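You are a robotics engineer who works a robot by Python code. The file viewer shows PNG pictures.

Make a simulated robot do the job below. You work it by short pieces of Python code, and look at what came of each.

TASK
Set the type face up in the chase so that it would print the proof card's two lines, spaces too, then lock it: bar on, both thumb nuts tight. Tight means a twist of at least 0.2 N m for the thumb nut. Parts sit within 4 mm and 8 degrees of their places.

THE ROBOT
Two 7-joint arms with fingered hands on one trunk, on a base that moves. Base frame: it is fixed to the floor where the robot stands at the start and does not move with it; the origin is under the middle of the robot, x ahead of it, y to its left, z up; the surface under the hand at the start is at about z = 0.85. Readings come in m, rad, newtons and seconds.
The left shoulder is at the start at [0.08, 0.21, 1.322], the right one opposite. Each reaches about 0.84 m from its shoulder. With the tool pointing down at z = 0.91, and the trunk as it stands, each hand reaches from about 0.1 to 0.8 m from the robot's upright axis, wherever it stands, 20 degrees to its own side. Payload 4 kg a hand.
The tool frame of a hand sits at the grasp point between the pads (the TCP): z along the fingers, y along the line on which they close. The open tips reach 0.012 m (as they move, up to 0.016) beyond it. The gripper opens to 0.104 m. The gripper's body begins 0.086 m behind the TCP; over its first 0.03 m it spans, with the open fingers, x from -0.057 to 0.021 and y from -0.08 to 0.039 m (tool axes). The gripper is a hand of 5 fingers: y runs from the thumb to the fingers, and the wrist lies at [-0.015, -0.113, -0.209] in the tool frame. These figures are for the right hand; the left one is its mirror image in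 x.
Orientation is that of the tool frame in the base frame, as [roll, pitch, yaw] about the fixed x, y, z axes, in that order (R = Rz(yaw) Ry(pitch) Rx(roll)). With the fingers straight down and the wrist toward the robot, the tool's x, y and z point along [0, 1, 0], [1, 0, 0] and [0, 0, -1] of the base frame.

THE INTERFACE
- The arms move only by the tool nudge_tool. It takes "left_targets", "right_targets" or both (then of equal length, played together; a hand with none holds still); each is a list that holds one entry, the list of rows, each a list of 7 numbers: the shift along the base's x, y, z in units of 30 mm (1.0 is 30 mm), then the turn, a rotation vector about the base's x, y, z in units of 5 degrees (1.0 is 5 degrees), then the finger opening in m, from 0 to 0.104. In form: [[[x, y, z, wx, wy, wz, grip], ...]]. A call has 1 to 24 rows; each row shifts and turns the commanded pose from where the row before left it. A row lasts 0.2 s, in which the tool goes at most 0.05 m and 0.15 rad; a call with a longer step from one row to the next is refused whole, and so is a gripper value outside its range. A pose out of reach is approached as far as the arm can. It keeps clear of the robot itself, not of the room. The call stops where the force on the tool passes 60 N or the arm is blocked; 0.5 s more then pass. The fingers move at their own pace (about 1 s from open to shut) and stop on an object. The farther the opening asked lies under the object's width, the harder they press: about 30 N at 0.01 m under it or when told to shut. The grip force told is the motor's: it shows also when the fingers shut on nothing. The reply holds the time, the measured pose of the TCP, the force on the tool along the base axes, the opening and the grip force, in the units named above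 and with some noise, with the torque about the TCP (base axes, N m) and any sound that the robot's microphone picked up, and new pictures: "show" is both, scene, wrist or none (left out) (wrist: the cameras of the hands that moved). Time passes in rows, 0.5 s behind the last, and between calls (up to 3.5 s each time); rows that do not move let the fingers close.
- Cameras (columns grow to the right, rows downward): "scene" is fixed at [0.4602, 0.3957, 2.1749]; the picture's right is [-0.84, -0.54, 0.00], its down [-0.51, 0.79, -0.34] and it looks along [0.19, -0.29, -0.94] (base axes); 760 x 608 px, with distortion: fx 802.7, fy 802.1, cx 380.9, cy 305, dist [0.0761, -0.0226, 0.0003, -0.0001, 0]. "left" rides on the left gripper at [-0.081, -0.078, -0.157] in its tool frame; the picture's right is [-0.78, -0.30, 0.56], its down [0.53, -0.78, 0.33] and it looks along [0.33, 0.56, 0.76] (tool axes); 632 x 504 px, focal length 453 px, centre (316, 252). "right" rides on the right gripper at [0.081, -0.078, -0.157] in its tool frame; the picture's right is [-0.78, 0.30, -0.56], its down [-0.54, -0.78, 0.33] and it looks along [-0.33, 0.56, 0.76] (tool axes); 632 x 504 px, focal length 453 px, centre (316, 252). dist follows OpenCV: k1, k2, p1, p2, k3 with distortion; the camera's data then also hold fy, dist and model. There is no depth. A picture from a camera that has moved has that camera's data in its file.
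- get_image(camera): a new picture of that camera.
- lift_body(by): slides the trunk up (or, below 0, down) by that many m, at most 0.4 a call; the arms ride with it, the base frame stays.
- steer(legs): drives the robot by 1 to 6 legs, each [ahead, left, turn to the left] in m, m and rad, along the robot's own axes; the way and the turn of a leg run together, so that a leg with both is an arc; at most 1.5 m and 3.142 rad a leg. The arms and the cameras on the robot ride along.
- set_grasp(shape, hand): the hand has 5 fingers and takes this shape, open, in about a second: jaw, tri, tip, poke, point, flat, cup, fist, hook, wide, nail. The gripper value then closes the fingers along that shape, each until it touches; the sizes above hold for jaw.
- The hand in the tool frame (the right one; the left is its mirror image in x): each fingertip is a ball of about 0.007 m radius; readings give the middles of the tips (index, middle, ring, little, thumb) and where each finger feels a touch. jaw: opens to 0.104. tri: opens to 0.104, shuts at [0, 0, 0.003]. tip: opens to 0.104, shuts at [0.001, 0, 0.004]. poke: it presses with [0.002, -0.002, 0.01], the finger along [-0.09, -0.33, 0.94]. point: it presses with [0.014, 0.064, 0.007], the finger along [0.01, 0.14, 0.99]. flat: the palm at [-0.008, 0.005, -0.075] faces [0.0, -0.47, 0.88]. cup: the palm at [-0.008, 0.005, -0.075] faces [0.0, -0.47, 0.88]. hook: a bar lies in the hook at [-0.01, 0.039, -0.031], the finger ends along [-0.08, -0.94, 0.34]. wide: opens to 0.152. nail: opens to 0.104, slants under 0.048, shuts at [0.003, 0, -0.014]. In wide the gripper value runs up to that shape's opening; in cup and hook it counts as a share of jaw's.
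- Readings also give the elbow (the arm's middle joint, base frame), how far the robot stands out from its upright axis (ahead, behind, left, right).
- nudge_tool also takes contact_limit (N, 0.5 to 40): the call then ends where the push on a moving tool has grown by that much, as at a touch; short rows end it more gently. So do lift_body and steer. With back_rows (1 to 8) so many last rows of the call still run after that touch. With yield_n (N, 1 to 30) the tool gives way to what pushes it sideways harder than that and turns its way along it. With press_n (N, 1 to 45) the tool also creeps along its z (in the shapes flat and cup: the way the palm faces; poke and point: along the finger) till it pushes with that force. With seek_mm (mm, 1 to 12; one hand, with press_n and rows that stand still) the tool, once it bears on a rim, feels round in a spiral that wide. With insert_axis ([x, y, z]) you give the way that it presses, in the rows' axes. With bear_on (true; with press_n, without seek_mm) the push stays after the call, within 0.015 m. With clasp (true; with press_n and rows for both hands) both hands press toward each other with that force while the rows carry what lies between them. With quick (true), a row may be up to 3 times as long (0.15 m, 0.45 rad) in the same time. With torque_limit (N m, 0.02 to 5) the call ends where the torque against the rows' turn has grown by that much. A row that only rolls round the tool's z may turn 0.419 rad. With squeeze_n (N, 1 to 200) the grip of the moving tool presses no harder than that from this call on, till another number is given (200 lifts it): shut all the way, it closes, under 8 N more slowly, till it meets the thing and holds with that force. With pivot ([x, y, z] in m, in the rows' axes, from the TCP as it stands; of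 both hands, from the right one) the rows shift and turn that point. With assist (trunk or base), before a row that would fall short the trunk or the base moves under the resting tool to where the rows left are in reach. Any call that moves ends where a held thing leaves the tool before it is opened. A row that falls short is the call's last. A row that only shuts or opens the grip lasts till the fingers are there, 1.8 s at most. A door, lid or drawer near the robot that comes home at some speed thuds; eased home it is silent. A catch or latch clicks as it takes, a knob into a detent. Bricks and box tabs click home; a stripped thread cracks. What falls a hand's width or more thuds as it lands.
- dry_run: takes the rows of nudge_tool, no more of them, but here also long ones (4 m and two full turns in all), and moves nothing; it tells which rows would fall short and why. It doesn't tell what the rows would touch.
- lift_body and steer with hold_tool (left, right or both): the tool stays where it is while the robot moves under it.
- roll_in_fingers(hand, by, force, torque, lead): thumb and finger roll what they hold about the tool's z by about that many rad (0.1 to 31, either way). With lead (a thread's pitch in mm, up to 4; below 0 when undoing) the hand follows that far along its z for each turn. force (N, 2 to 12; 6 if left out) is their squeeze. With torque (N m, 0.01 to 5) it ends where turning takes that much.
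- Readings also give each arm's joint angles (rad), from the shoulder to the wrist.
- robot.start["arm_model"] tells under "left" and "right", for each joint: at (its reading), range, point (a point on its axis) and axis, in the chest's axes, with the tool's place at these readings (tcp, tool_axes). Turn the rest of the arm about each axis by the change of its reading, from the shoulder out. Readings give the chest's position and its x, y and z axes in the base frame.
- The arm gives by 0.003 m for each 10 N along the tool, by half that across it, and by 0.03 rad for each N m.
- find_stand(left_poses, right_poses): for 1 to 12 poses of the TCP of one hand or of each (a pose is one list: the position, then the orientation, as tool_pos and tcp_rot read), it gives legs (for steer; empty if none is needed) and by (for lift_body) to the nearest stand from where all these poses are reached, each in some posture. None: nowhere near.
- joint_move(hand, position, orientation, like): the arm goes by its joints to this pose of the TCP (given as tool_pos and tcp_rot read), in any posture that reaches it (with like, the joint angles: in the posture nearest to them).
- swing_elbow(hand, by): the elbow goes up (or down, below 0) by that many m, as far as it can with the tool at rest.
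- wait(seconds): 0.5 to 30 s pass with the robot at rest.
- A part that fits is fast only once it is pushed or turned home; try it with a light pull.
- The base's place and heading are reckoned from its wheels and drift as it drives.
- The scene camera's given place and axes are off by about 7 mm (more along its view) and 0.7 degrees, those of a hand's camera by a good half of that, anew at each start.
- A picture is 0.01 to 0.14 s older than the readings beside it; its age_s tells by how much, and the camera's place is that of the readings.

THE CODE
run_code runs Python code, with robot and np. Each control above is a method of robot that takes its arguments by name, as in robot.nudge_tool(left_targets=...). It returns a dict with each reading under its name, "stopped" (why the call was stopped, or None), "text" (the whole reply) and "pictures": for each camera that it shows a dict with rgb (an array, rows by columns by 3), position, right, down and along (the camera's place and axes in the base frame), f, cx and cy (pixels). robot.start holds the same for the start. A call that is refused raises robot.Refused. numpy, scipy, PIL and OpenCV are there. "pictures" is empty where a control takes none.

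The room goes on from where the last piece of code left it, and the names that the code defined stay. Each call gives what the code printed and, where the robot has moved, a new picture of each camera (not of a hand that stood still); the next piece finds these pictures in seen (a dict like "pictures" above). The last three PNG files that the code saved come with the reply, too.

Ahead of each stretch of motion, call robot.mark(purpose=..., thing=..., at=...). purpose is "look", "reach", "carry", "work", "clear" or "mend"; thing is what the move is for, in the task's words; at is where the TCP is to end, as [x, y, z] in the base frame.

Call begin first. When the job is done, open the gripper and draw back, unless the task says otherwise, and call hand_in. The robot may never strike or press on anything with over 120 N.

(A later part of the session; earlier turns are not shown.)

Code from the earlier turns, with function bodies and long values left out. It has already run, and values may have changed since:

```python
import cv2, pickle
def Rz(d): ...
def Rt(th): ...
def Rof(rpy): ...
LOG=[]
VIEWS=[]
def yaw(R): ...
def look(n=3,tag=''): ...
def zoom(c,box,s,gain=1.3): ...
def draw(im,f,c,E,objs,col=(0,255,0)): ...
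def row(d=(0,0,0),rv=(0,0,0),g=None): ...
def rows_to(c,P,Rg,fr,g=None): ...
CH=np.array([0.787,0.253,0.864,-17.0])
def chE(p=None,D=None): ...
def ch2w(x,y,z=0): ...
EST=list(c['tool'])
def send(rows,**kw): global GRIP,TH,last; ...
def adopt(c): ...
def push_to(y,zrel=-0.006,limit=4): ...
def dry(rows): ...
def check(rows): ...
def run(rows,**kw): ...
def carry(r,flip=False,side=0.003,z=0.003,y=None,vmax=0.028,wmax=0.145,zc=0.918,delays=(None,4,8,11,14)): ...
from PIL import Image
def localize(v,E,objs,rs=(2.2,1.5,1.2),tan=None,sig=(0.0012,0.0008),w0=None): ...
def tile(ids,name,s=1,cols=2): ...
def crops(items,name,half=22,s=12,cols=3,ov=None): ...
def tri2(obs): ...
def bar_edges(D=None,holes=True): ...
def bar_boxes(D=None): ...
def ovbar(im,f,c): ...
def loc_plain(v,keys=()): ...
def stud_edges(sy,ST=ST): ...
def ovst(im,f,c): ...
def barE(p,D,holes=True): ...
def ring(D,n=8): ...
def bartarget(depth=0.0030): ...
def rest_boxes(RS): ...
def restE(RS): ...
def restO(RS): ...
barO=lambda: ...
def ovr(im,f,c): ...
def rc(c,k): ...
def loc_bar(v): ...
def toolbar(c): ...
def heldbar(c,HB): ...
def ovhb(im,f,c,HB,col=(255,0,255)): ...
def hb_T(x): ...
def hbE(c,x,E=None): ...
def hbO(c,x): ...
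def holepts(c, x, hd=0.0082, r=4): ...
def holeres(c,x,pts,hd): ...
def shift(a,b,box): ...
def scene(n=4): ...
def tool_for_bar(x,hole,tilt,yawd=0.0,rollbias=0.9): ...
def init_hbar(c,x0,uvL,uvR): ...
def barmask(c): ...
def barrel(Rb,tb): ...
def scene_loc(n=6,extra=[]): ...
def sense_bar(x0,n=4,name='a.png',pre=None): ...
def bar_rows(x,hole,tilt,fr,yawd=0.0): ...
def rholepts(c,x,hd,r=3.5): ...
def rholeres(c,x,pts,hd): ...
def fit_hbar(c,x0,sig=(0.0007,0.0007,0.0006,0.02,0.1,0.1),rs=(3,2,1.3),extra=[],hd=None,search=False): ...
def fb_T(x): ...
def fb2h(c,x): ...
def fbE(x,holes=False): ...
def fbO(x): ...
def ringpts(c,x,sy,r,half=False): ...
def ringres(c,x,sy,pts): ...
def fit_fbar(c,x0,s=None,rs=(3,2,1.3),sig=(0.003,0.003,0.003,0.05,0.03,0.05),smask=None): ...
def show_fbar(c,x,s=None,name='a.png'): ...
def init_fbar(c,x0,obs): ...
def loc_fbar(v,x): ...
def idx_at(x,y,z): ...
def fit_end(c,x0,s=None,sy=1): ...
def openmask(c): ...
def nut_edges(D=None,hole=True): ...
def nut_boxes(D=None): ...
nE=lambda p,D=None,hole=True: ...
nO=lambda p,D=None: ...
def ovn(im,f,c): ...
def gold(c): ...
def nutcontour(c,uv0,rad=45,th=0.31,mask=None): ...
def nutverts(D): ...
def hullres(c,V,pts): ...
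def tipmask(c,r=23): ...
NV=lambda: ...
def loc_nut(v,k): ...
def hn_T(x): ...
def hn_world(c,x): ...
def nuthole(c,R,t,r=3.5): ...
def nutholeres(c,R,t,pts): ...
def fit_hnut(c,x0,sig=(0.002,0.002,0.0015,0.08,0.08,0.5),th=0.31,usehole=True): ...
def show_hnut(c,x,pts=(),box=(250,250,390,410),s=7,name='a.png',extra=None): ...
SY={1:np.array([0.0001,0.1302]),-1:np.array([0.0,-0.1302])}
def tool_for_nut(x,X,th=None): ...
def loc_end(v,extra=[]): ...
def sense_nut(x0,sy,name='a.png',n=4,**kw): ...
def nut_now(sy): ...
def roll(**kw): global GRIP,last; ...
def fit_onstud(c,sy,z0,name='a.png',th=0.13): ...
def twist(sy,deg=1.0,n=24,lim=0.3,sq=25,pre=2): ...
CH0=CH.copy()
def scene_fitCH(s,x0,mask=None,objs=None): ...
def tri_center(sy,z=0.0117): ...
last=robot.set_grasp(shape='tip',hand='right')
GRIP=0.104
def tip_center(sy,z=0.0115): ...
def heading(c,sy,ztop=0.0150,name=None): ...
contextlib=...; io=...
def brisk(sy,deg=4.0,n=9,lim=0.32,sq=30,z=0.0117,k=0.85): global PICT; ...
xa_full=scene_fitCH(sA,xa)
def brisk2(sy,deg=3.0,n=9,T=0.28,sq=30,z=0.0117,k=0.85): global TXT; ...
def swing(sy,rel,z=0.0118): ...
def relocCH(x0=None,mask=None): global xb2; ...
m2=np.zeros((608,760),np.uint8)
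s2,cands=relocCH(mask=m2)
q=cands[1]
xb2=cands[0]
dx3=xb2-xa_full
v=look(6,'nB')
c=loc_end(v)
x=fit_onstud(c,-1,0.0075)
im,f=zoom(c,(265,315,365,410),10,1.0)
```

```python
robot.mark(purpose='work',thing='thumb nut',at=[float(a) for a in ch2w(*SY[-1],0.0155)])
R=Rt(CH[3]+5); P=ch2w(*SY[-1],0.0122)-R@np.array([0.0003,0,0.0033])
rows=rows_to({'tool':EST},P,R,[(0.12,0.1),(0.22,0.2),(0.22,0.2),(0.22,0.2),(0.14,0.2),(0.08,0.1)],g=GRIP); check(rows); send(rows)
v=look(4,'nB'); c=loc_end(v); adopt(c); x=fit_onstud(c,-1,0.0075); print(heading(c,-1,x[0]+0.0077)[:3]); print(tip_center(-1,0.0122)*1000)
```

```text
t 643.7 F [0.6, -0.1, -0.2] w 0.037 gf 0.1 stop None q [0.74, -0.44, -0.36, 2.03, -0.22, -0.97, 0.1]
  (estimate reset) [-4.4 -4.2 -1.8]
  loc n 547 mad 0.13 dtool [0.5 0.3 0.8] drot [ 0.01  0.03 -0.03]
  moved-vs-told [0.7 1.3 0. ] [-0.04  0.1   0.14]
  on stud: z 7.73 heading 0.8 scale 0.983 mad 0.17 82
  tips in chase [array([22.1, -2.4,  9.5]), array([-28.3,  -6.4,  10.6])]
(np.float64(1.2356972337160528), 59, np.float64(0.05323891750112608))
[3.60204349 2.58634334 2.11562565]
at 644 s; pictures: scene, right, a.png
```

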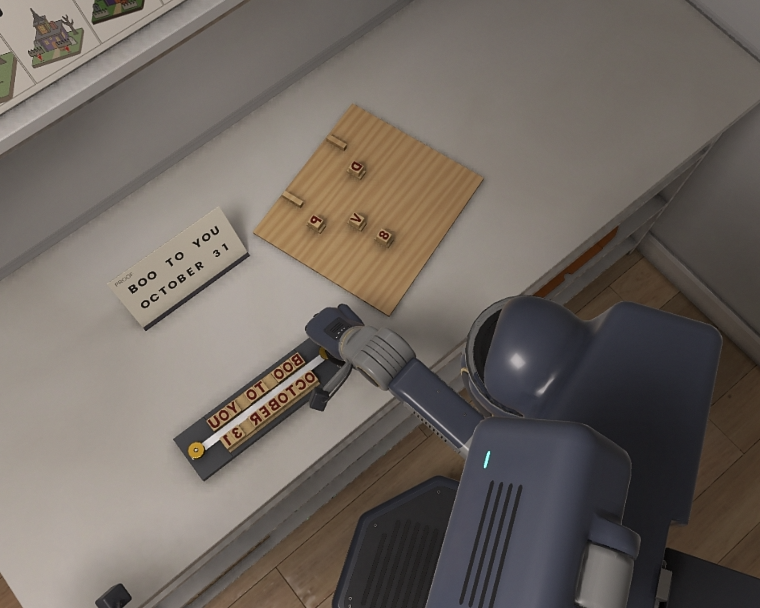

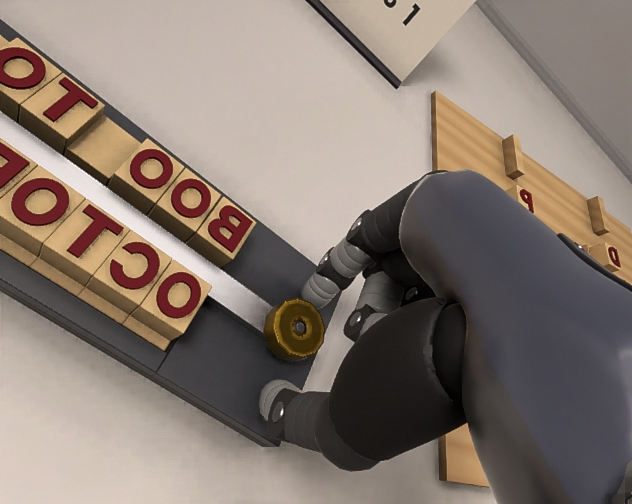

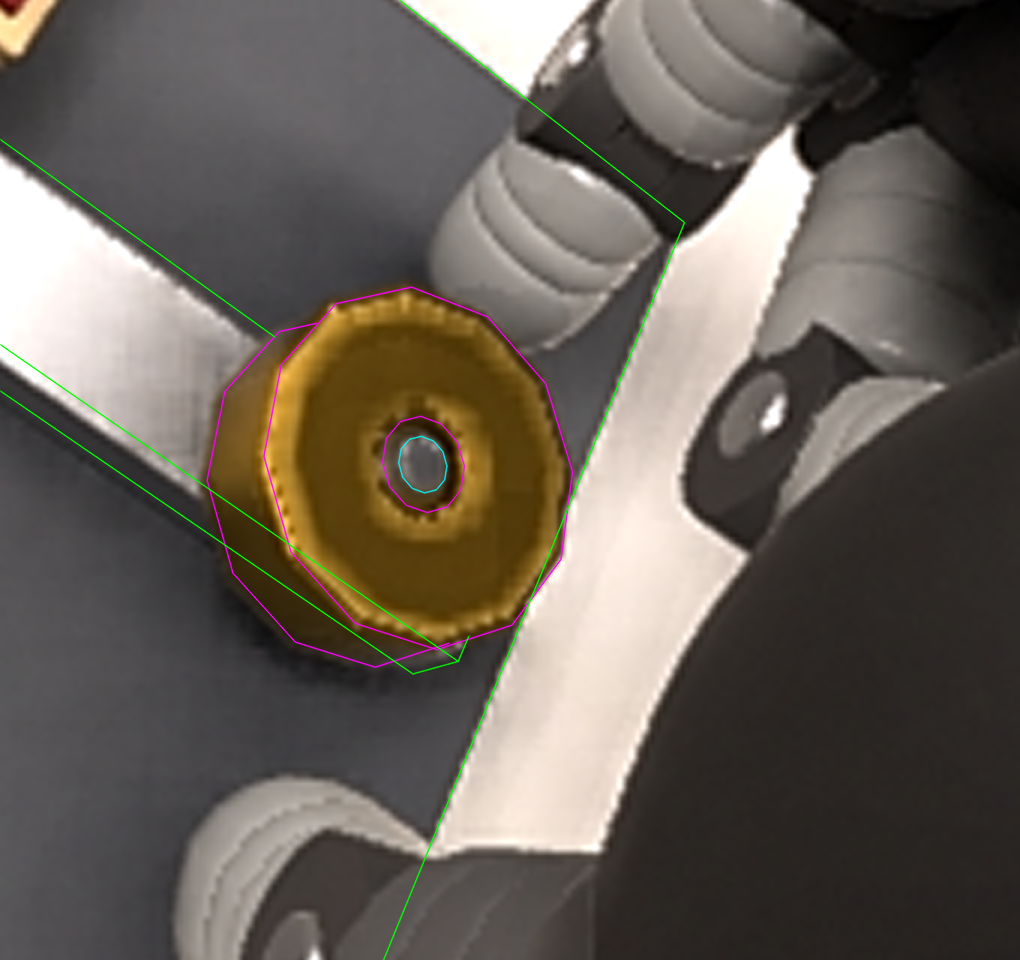

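```python
d=tip_center(-1,0.0122)
send([row(d*0.6,g=0.033),row(d*0.4,g=0.032),row(g=0.032)])
v=look(4,'nB'); c=loc_end(v); adopt(c); x=fit_onstud(c,-1,0.0075); d=tip_center(-1,0.0122); print(d*1000)
```

```text
t 644.6 F [0.6, -0.9, -0.2] w 0.0297 gf 0.1 stop None q [0.74, -0.43, -0.38, 2.02, -0.23, -0.98, 0.13]
  loc n 552 mad 0.12 dtool [-0.6 -0.4 -0.3] drot [ 0.02  0.03 -0.06]
  moved-vs-told [-0.5  0.6 -0.4] [ 0.01  0.06 -0.11]
  on stud: z 7.7 heading 0.8 scale 0.984 mad 0.17 78
  tips in chase [array([21.6,  1.7, 11.3]), array([-22.9,  -1.6,  12.5])]
[ 0.51767646 -0.62048725  0.27777716]
at 645 s; pictures: scene, right, a.png
```

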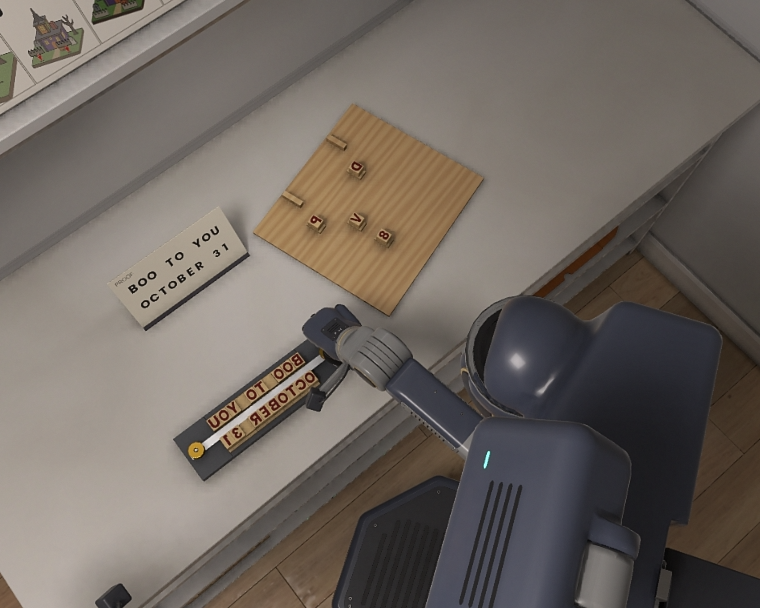

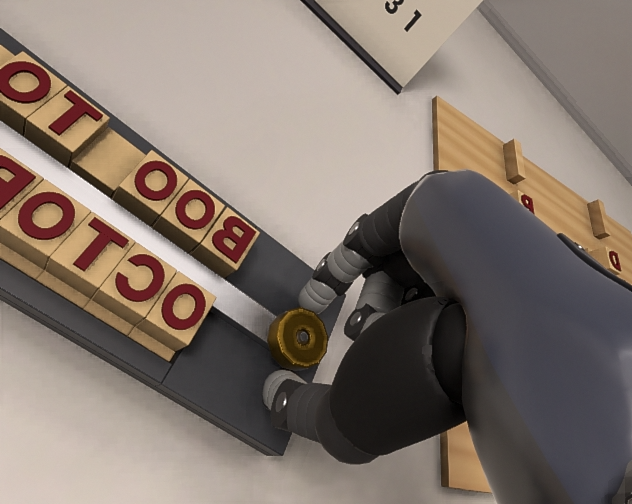

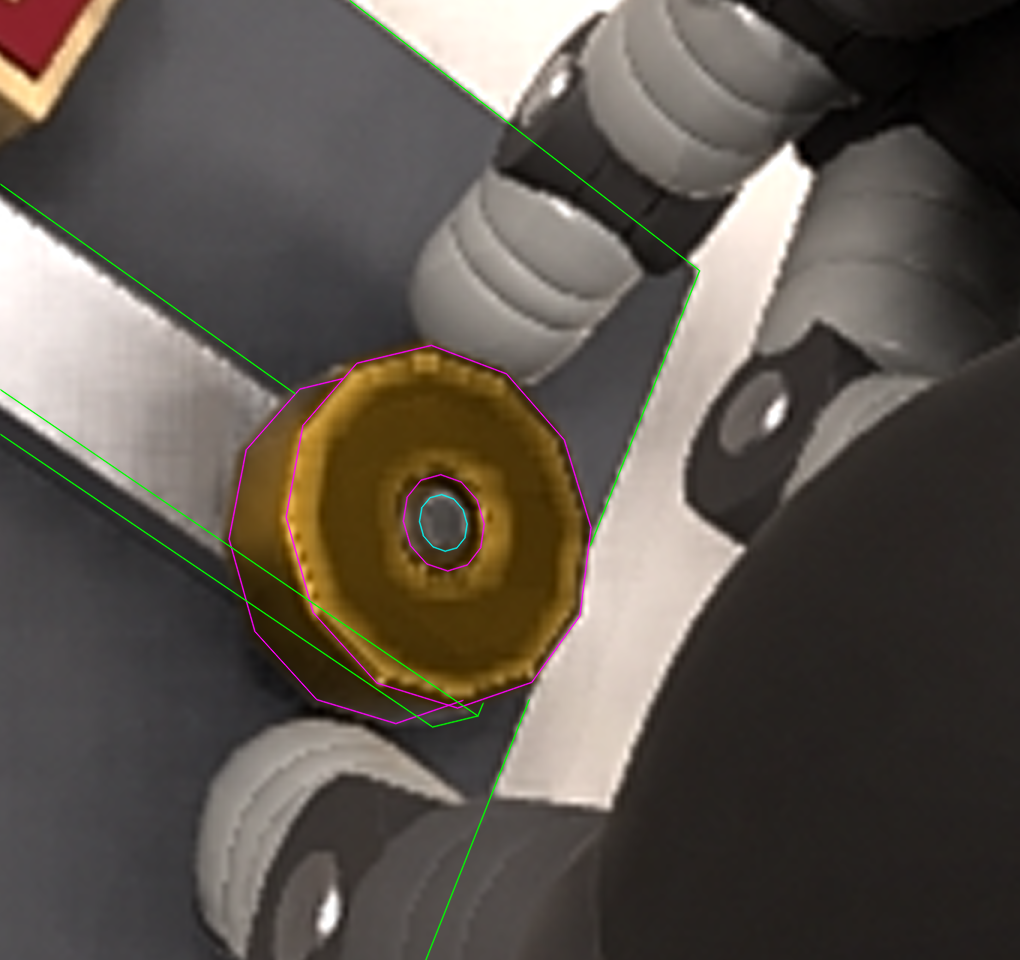

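```python
roll(by=4.0,force=12,lead=1.25,torque=0.3)
v=look(4,'nB'); c=loc_end(v); adopt(c); x=fit_onstud(c,-1,0.0075); print(heading(c,-1,x[0]+0.0077)[:3]); print(tip_center(-1,0.0122)*1000)
```

```text
t 677.4 F [-1.1, 0.5, 2.8] w 0.0317 gf 0.1 stop None q [0.15, -0.13, -0.26, 1.83, -0.68, -1.62, 1.41]
  > right_mean force: [-3.39, -1.43, 2.58]
  > fingers rolled: 3.997
  > strokes: 7
  took 32.8 tips [0.0001, 0.0235, 0.0038] [0.0019, -0.0251, 0.0031] [None, None, None, None, [0.0054, -0.029, 0.0119]] M [0.04, 0.06, -0.02] yaw -64.3
  loc n 284 mad 0.2 dtool [-0.8  0.3  1.5] drot [ 0.01 -0.01 -0.01]
  moved-vs-told [-0.   0.9  0.4] [-0.09 -0.13  0.04]
  on stud: z 7.62 heading 15.9 scale 0.992 mad 0.28 86
  tips in chase [array([ 18.3, -20.7,   9.3]), array([-14.4,  15.3,   9.7])]
(np.float64(-12.175595561212758), 93, np.float64(0.028158130134956494))
[-0.93030683  4.1123271   2.65282985]
at 677 s; pictures: scene, right, a.png
```

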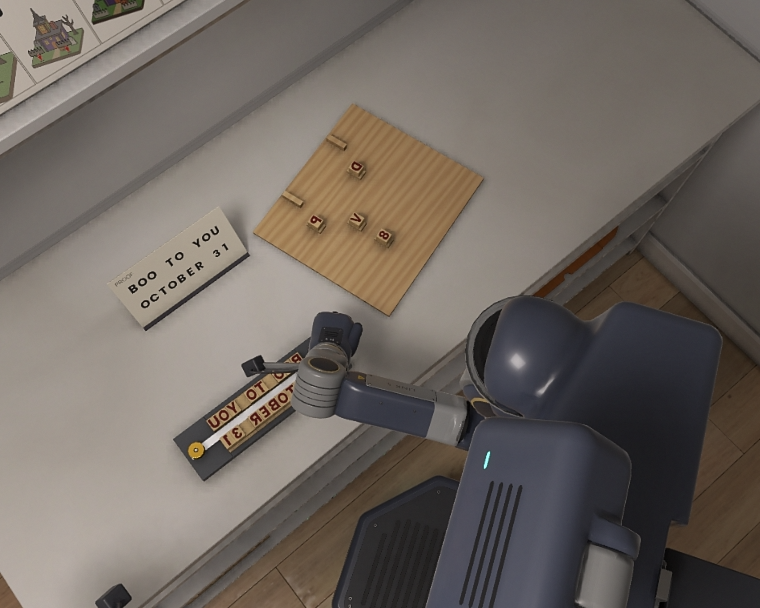

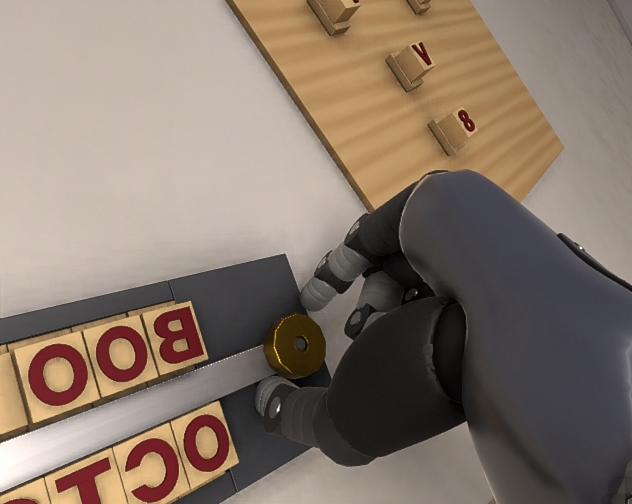

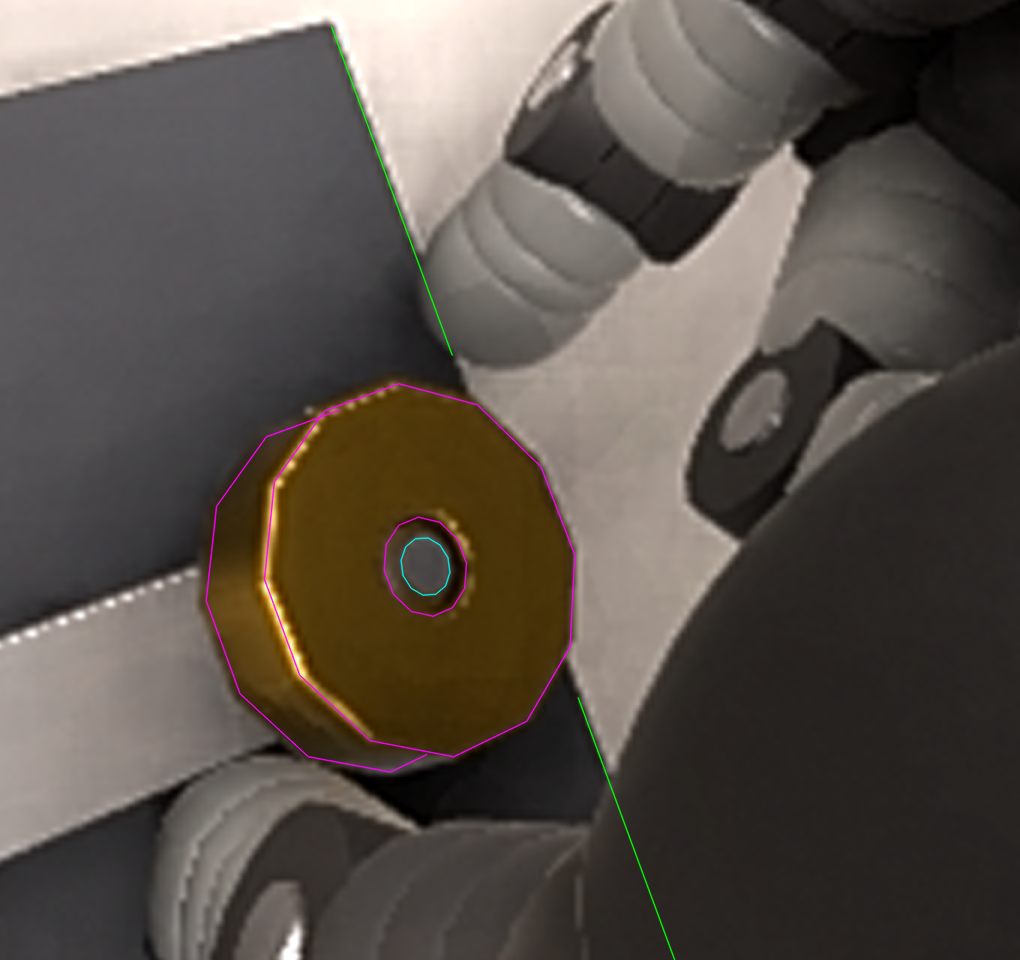

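```python
R=Rt(CH[3]+3); P=ch2w(*SY[-1],0.0118)-R@np.array([0.0003,0,0.0033]); d=P-EST[0]
rows=rows_to({'tool':EST},P,R,[(0.03,0.6),(0.12,0.4),(0.16,0),(0.16,0),(0.16,0),(0.16,0),(0.14,0),(0.07,0)],g=0.035)
for i,r in enumerate(rows): r[0],r[1]=(d[:2]/0.03*(0.2,0.4,0.3,0.1,0,0,0,0)[i])
check(rows); send(rows)
v=look(8,'nB'); c=loc_end(v); adopt(c); x=fit_onstud(c,-1,0.0075); print(heading(c,-1,x[0]+0.0077)[:3]); print(tip_center(-1,0.0117)*1000)
print([(w['i'],w['tag']) for w in VIEWS[-16:]])
```

```text
t 679.5 F [0.2, -0.1, 0.2] w 0.0317 gf 0.0 stop None q [0.1, -0.38, 0.05, 2.02, -0.25, -1.05, 0.45]
  loc n 572 mad 0.14 dtool [-0.1 -0.3  0.3] drot [ 0.02  0.03 -0.03]
  moved-vs-told [ 1.2 -0.6 -0.6] [ 0.04  0.18 -0.14]
  on stud: z 7.65 heading 18.5 scale 0.981 mad 0.26 94
  tips in chase [array([25. ,  1. , 10.5]), array([-25.1,  -1.7,  12.1])]
(np.float64(-11.886952003208592), 80, np.float64(0.07900144437454237))
[-1.27111817  0.33202295  0.40036986]
[(171, 'nutB'), (172, 'nutB'), (173, 'liftnutB'), (174, 'placenut'), (175, 'placenut'), (176, 'nB'), (177, 'nB'), (178, 'nB'), (179, 'nB'), (180, 'nB'), (181, 'nB'), (182, 'nB'), (183, 'nB'), (184, 'nB'), (185, 'nB'), (186, 'nB')]
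at 680 s; pictures: scene, right, a.png
```

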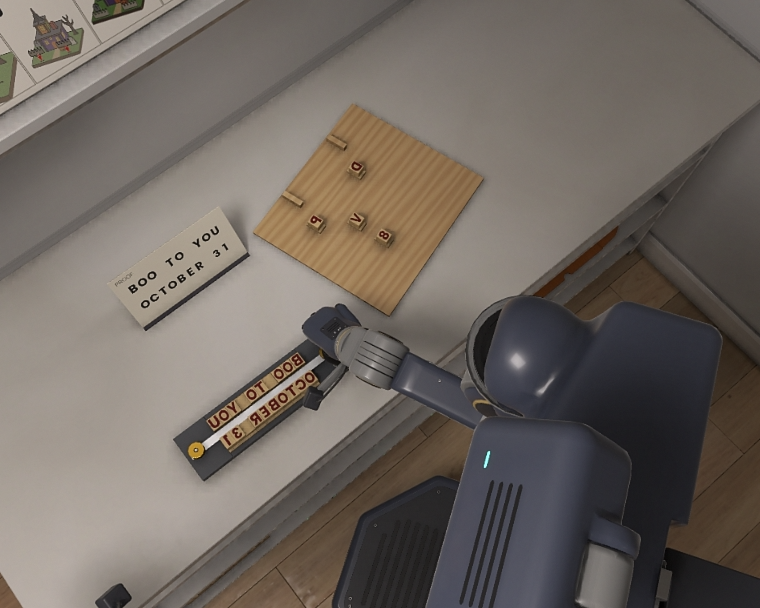

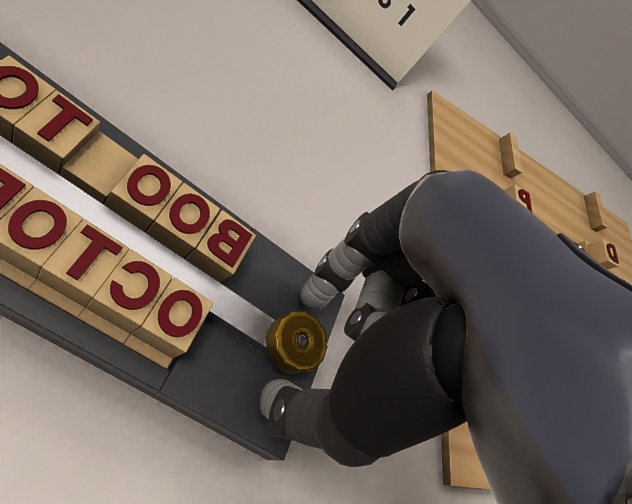

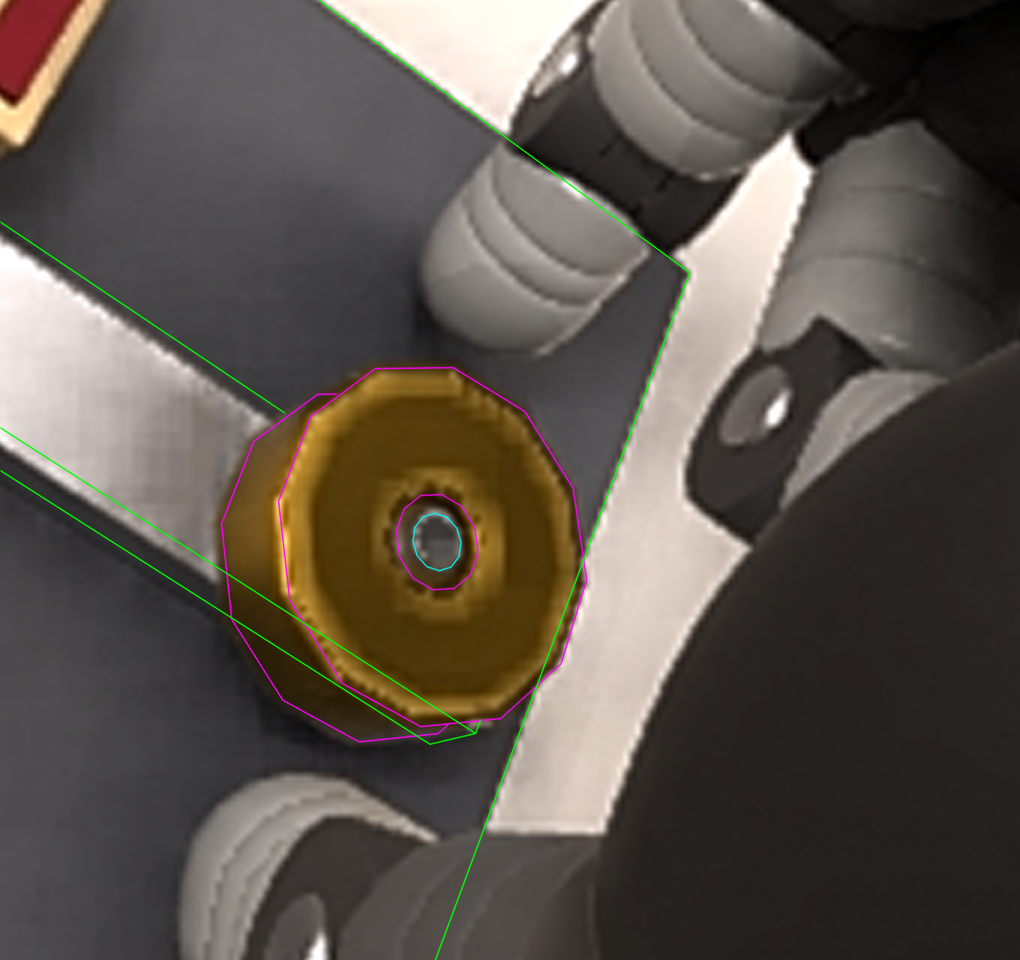

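```python
def st(sy,pic=False):
    F=Rz(-CH[3])@np.array(last.get('right_mean force',last['right_wrist_force']))
    print('  F(chase)',F.round(1),'Mz',last['right_moment'][2],'gf',last['right_gripper_force'],'yaw',round(yaw(Rof(last['right_tcp_rot']))-CH[3],1),'tips',last['right_fingertips'][0],last['right_fingertips'][4],last.get('right_touch'))
d=tip_center(-1,0.0117)
send([row(d,g=0.027),row(g=0.012),row(g=0.012)],squeeze_n=8); st(-1)
v=look(4,'nB'); c=loc_end(v); x=fit_onstud(c,-1,0.0075); print(((c['tool'][0]-EST[0])*1000).round(1))
```

```text
t 680.8 F [0.8, 0.3, -0.1] w 0.0242 gf 8.2 stop None q [0.1, -0.38, 0.04, 2.02, -0.25, -1.04, 0.46]
  > right_mean force: [-0.31, -0.1, -0.17]
  F(chase) [-0.3 -0.2 -0.2] Mz 0.02 gf 8.2 yaw 2.8 tips [0.0002, 0.0205, 0.0036] [0.0004, -0.0177, 0.0026] [[-0.0001, 0.0145, 0.0032], None, None, None, [0.0001, -0.0101, 0.0036]]
  loc n 581 mad 0.15 dtool [-0.4 -0.   0.1] drot [ 0.04  0.04 -0.04]
  on stud: z 7.61 heading 17.9 scale 0.982 mad 0.18 62
  tips in chase [array([19.7,  0.7, 10.5]), array([-18.5,  -0.9,  11.6])]
[-0.7  0.4 -0.8]
at 681 s; pictures: scene, right, a.png
```

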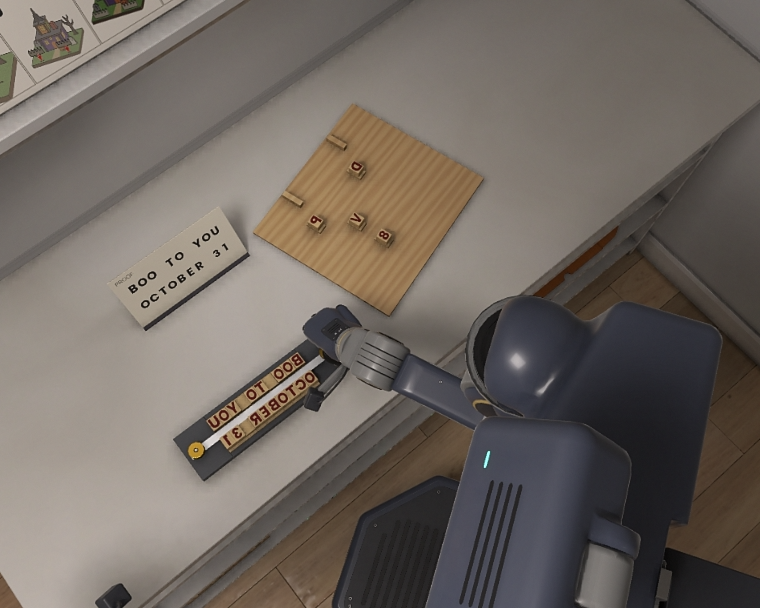

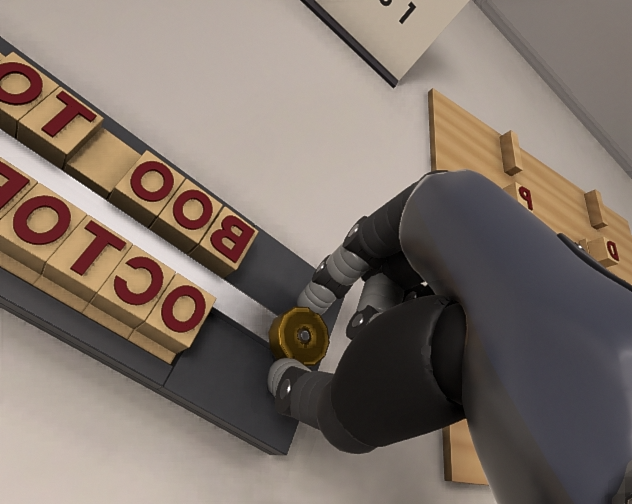

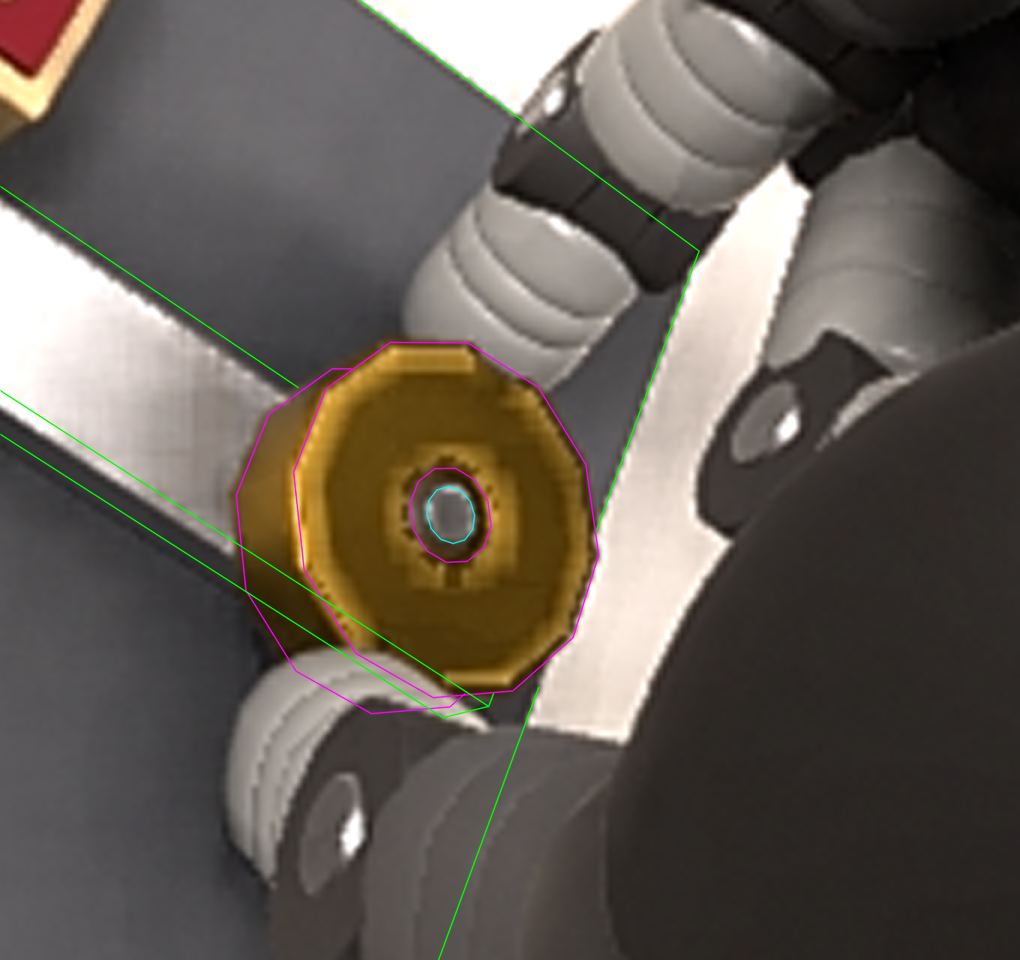

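```python
adopt(c)
def steps(sy,sq,deg=4.0,n=8,T=0.28):
    for i in range(n):
        with contextlib.redirect_stdout(io.StringIO()): send([row(rv=(0,0,-np.radians(deg)),g=0.0)],squeeze_n=sq)
        st(sy); F=Rz(-CH[3])@np.array(last['right_wrist_force'])
        if last['right_moment'][2]>=T or np.hypot(F[0],F[1])>3.5 or last['stopped']: break
send([row(g=0.0),row(g=0.0)],squeeze_n=20); st(-1)
if np.hypot(*last['right_mean force'][:2])<2: steps(-1,20,n=4)
v=look(3,'nB'); c=loc_end(v); x=fit_onstud(c,-1,0.0075); print(heading(c,-1,x[0]+0.0077)[:3])
```

```text
moved-vs-told [-0.7  0.4 -0.8] [-0.08 -0.01 -0.1 ]
  t 681.8 F [0.1, -0.1, 0.2] w 0.0211 gf 9.1 stop None q [0.1, -0.38, 0.04, 2.02, -0.25, -1.04, 0.46]
  > right_mean force: [-0.63, -0.24, 0.08]
  F(chase) [-0.5 -0.4  0.1] Mz -0.02 gf 9.1 yaw 2.8 tips [0.0006, 0.0193, 0.0037] [0.0004, -0.0177, 0.0026] [[0.0002, 0.0147, 0.0042], None, None, None, [-0.0004, -0.0109, 0.003]]
  F(chase) [-0.8 -0.2  0.2] Mz -0.01 gf 9.0 yaw -0.9 tips [0.0006, 0.0193, 0.0037] [-0.0005, -0.0176, 0.0027] [[0.0009, 0.0146, 0.0046], None, None, None, [-0.0001, -0.0105, 0.003]]
  F(chase) [-0.4  0.6  0.7] Mz 0.05 gf 9.0 yaw -4.9 tips [0.0006, 0.0193, 0.0037] [-0.0005, -0.0165, 0.0024] [[0.001, 0.0145, 0.0042], None, None, None, [-0.001, -0.0114, 0.003]]
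  F(chase) [-0.6  0.8  0.5] Mz 0.01 gf 10.0 yaw -8.9 tips [0.0006, 0.0193, 0.0037] [-0.0005, -0.0165, 0.0024] [[0.0003, 0.0141, 0.0041], None, None, None, [-0.002, -0.0113, 0.0035]]
  F(chase) [-0.7  0.2 -0.9] Mz 0.03 gf 16.2 yaw -12.8 tips [0.0005, 0.0183, 0.0043] [-0.0005, -0.0165, 0.0024] [[0.001, 0.0134, 0.0041], None, None, None, [-0.0016, -0.0109, 0.0032]]
  loc n 631 mad 0.17 dtool [-0.7 -0.5  0.1] drot [ 0.04  0.06 -0.08]
  on stud: z 7.32 heading 16.5 scale 0.983 mad 0.25 58
  tips in chase [array([17.3, -4.1,  9.7]), array([-16.9,   2.7,  11.9])]
(np.float64(-11.88297834514676), 67, np.float64(0.04487922382194043))
at 684 s; pictures: scene, right, a.png
```

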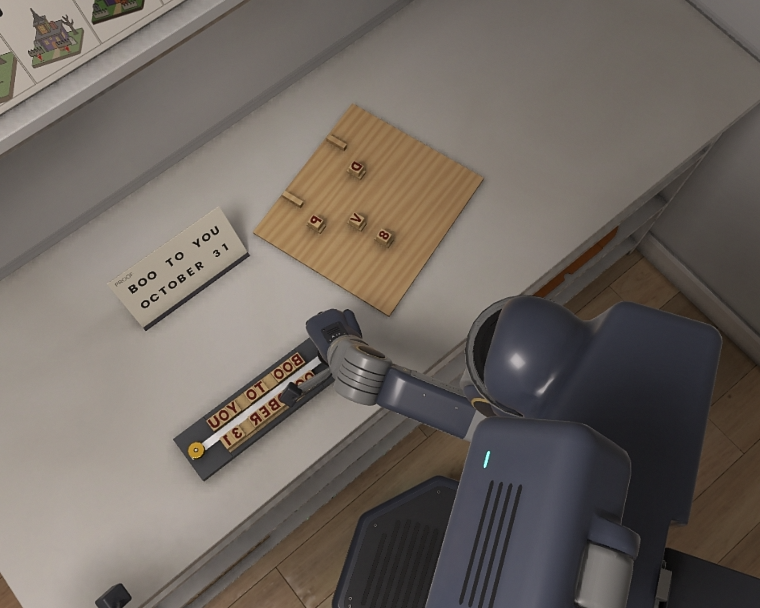

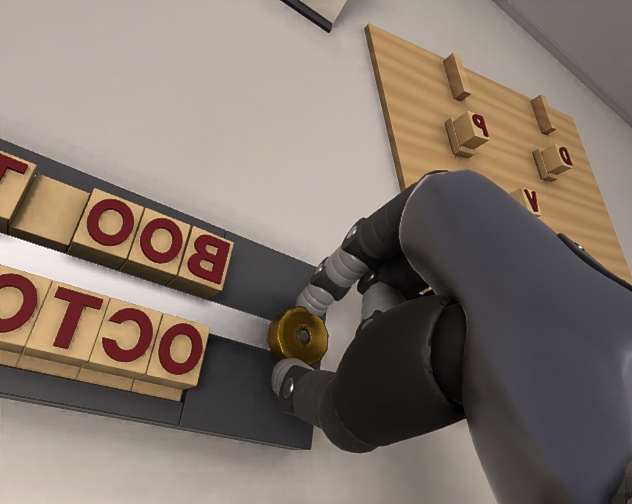

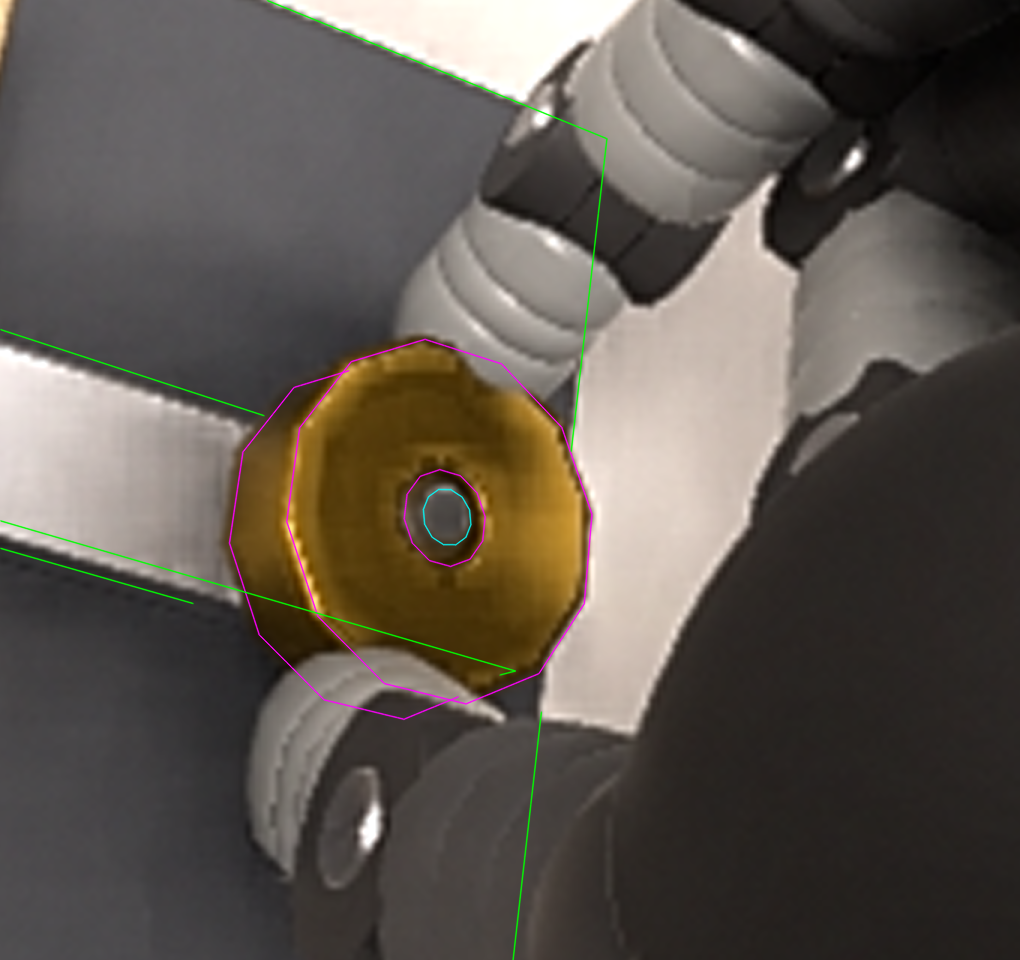

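```python
send([row(g=0.0)],squeeze_n=20); st(-1)
if np.hypot(*last['right_wrist_force'][:2])<3:
    send([row(rv=(0,0,-np.radians(10)),g=0.0)]*2,torque_limit=0.25); st(-1)
    PICT=look(1,'tw')
send([row(g=0.035)])
v=look(4,'nB'); c=loc_end(v); adopt(c); x=fit_onstud(c,-1,0.0075); print(heading(c,-1,x[0]+0.0077)[:3])
```

```text
t 684.7 F [-1.0, -0.2, -0.9] w 0.0208 gf 20.1 stop None q [0.14, -0.33, -0.1, 1.99, -0.49, -1.2, 0.82]
  > right_mean force: [-0.49, -0.13, -0.37]
  F(chase) [-0.4 -0.3 -0.4] Mz 0.08 gf 20.1 yaw -12.8 tips [-0.0009, 0.0169, 0.0031] [-0.0005, -0.0165, 0.0024] [[-0.0005, 0.0138, 0.0032], None, None, None, [-0.0018, -0.0111, 0.003]]
  t 685.6 F [2.3, 0.3, 0.3] w 0.0195 gf 19.9 stop None q [0.16, -0.22, -0.23, 1.91, -0.65, -1.45, 1.21]
  F(chase) [2.1 1.  0.3] Mz 0.2 gf 19.9 yaw -32.9 tips [-0.0009, 0.0169, 0.0031] [-0.0046, -0.0148, 0.0015] [[-0.0001, 0.0134, 0.003], None, None, None, [-0.0037, -0.0114, 0.0021]]
  t 687.1 F [-0.2, -0.3, -0.7] w 0.0337 gf 0.1 stop None q [0.16, -0.22, -0.23, 1.91, -0.65, -1.46, 1.21]
  > right_mean force: [0.4, 0.07, -0.5]
  loc n 665 mad 0.2 dtool [-0.6 -0.3 -1.3] drot [0.01 0.02 0.01]
  moved-vs-told [-0.1 -1.1 -0.3] [ 0.18 -0.08  0.25]
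  on stud: z 6.88 heading 17.5 scale 0.974 mad 0.32 93
  tips in chase [array([ 20.6, -14.7,  10. ]), array([-22. ,  13.3,  11. ])]
(np.float64(-11.566937807813503), 81, np.float64(0.029169625311519454))
at 687 s; pictures: scene, right, a.png
```

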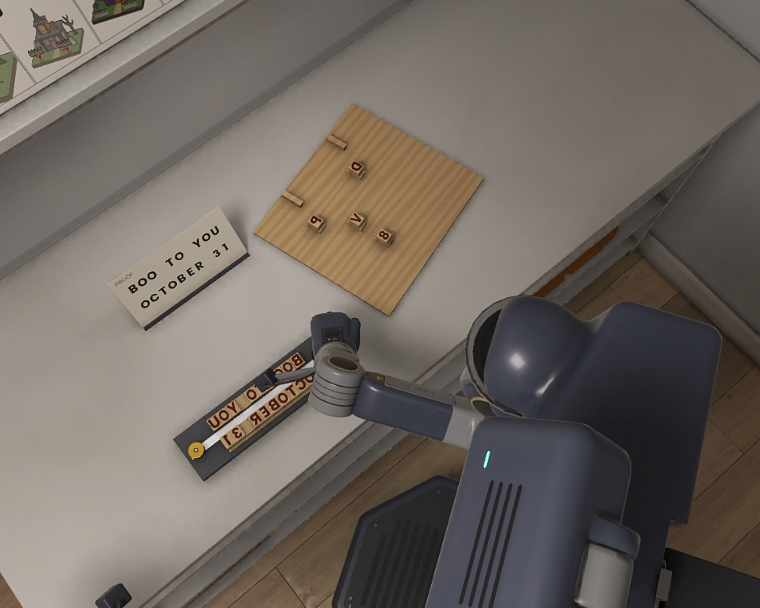

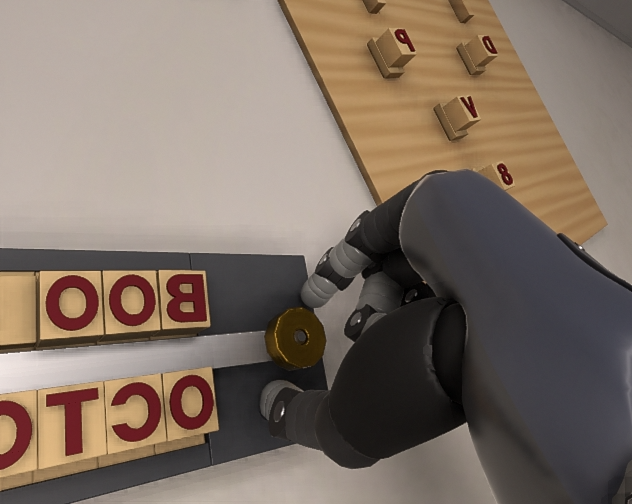

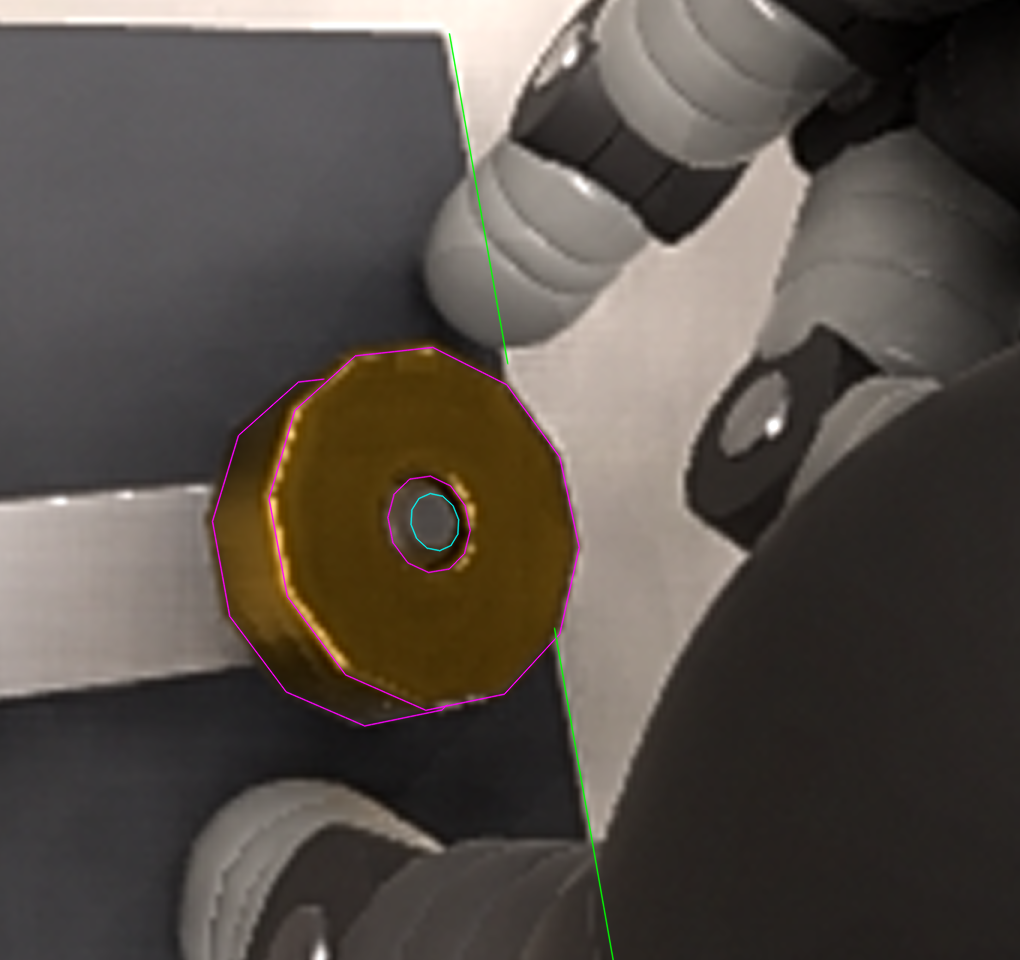

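```python
def quick(sy,deg=9.0,n=5,T=0.33,sq=30,z=0.0115):
    d=tip_center(sy,z)*0.9
    send([row(d,g=0.027),row(g=0.0)],squeeze_n=sq); st(sy); M0=last['right_moment'][2]
    F=Rz(-CH[3])@np.array(last['right_wrist_force'])
    if np.hypot(F[0],F[1])<4:
        lim=float(np.clip(T-0.6*M0,0.25,0.36)); print('  lim',lim)
        send([row(rv=(0,0,-np.radians(deg)),g=0.0)]*n,torque_limit=lim); st(sy)
    send([row(g=0.036)])
c=swing(-1,15,z=0.0116)
if np.abs(tip_center(-1,0.0115)).max()<0.002: quick(-1)
v=look(4,'nB'); c=loc_end(v); adopt(c); x=fit_onstud(c,-1,0.0075); print(heading(c,-1,x[0]+0.0077)[:3])
```

```text
t 689.1 F [0.4, -1.1, 0.1] w 0.0333 gf 0.0 stop None q [0.06, -0.39, 0.16, 2.02, -0.02, -0.99, 0.13]
  loc n 580 mad 0.18 dtool [ 0.1 -1.6  0.5] drot [ 0.01  0.02 -0.01]
  moved-vs-told [0.9 1.1 0.8] [-0.04 -0.08 -0.1 ]
  on stud: z 7.67 heading 17.6 scale 0.985 mad 0.19 96
  tips in chase [array([24.5,  7.8, 11.9]), array([-24.8,  -5. ,  12.7])]
  heading (np.float64(-11.880463013883642), 90, np.float64(0.03912815417086968)) [-0.91962332 -1.39855697 -0.5975156 ]
  t 690.3 F [-0.1, 0.7, -0.9] w 0.0223 gf 24.0 stop None q [0.06, -0.4, 0.17, 2.02, -0.02, -0.99, 0.13]
  F(chase) [-0.3  0.6 -0.9] Mz 0.1 gf 24.0 yaw 14.8 tips [0.0003, 0.0184, 0.0027] [-0.0002, -0.0149, 0.0033] [[-0.0014, 0.0137, 0.0031], None, None, None, [0.0, -0.0103, 0.0031]]
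  lim 0.27
  t 691.8 F [-5.5, -3.3, 0.0] w 0.0173 gf 29.8 stop None q [0.18, -0.25, -0.24, 1.92, -0.65, -1.42, 1.15]
  (estimate reset) [-5.9 -3.6 -0. ]
  F(chase) [-4.2 -4.9  0. ] Mz 0.16 gf 29.8 yaw -30.1 tips [-0.0005, 0.0152, 0.0034] [-0.0016, -0.014, 0.0021] [[0.0014, 0.0118, 0.0035], None, None, None, [0.0009, -0.0098, 0.0016]]
  t 693.5 F [-0.2, 0.2, 0.5] w 0.0385 gf 0.1 stop None q [0.18, -0.24, -0.24, 1.92, -0.65, -1.42, 1.15]
  > right_mean force: [-2.75, -1.79, 0.07]
  loc n 498 mad 0.24 dtool [-4.5 -1.  -0.7] drot [ 0.01  0.02 -0.05]
  moved-vs-told [-1.  -0.2 -2.2] [0.17 0.25 0.02]
  on stud: z 5.82 heading 28.2 scale 0.927 mad 1.1 86
  tips in chase [array([ 17. , -18.2,   8.5]), array([-27.6,   7.1,   9.7])]
(np.float64(14.480241736334015), 35, np.float64(0.058017720518012794))
at 693 s; pictures: scene, right, a.png
```

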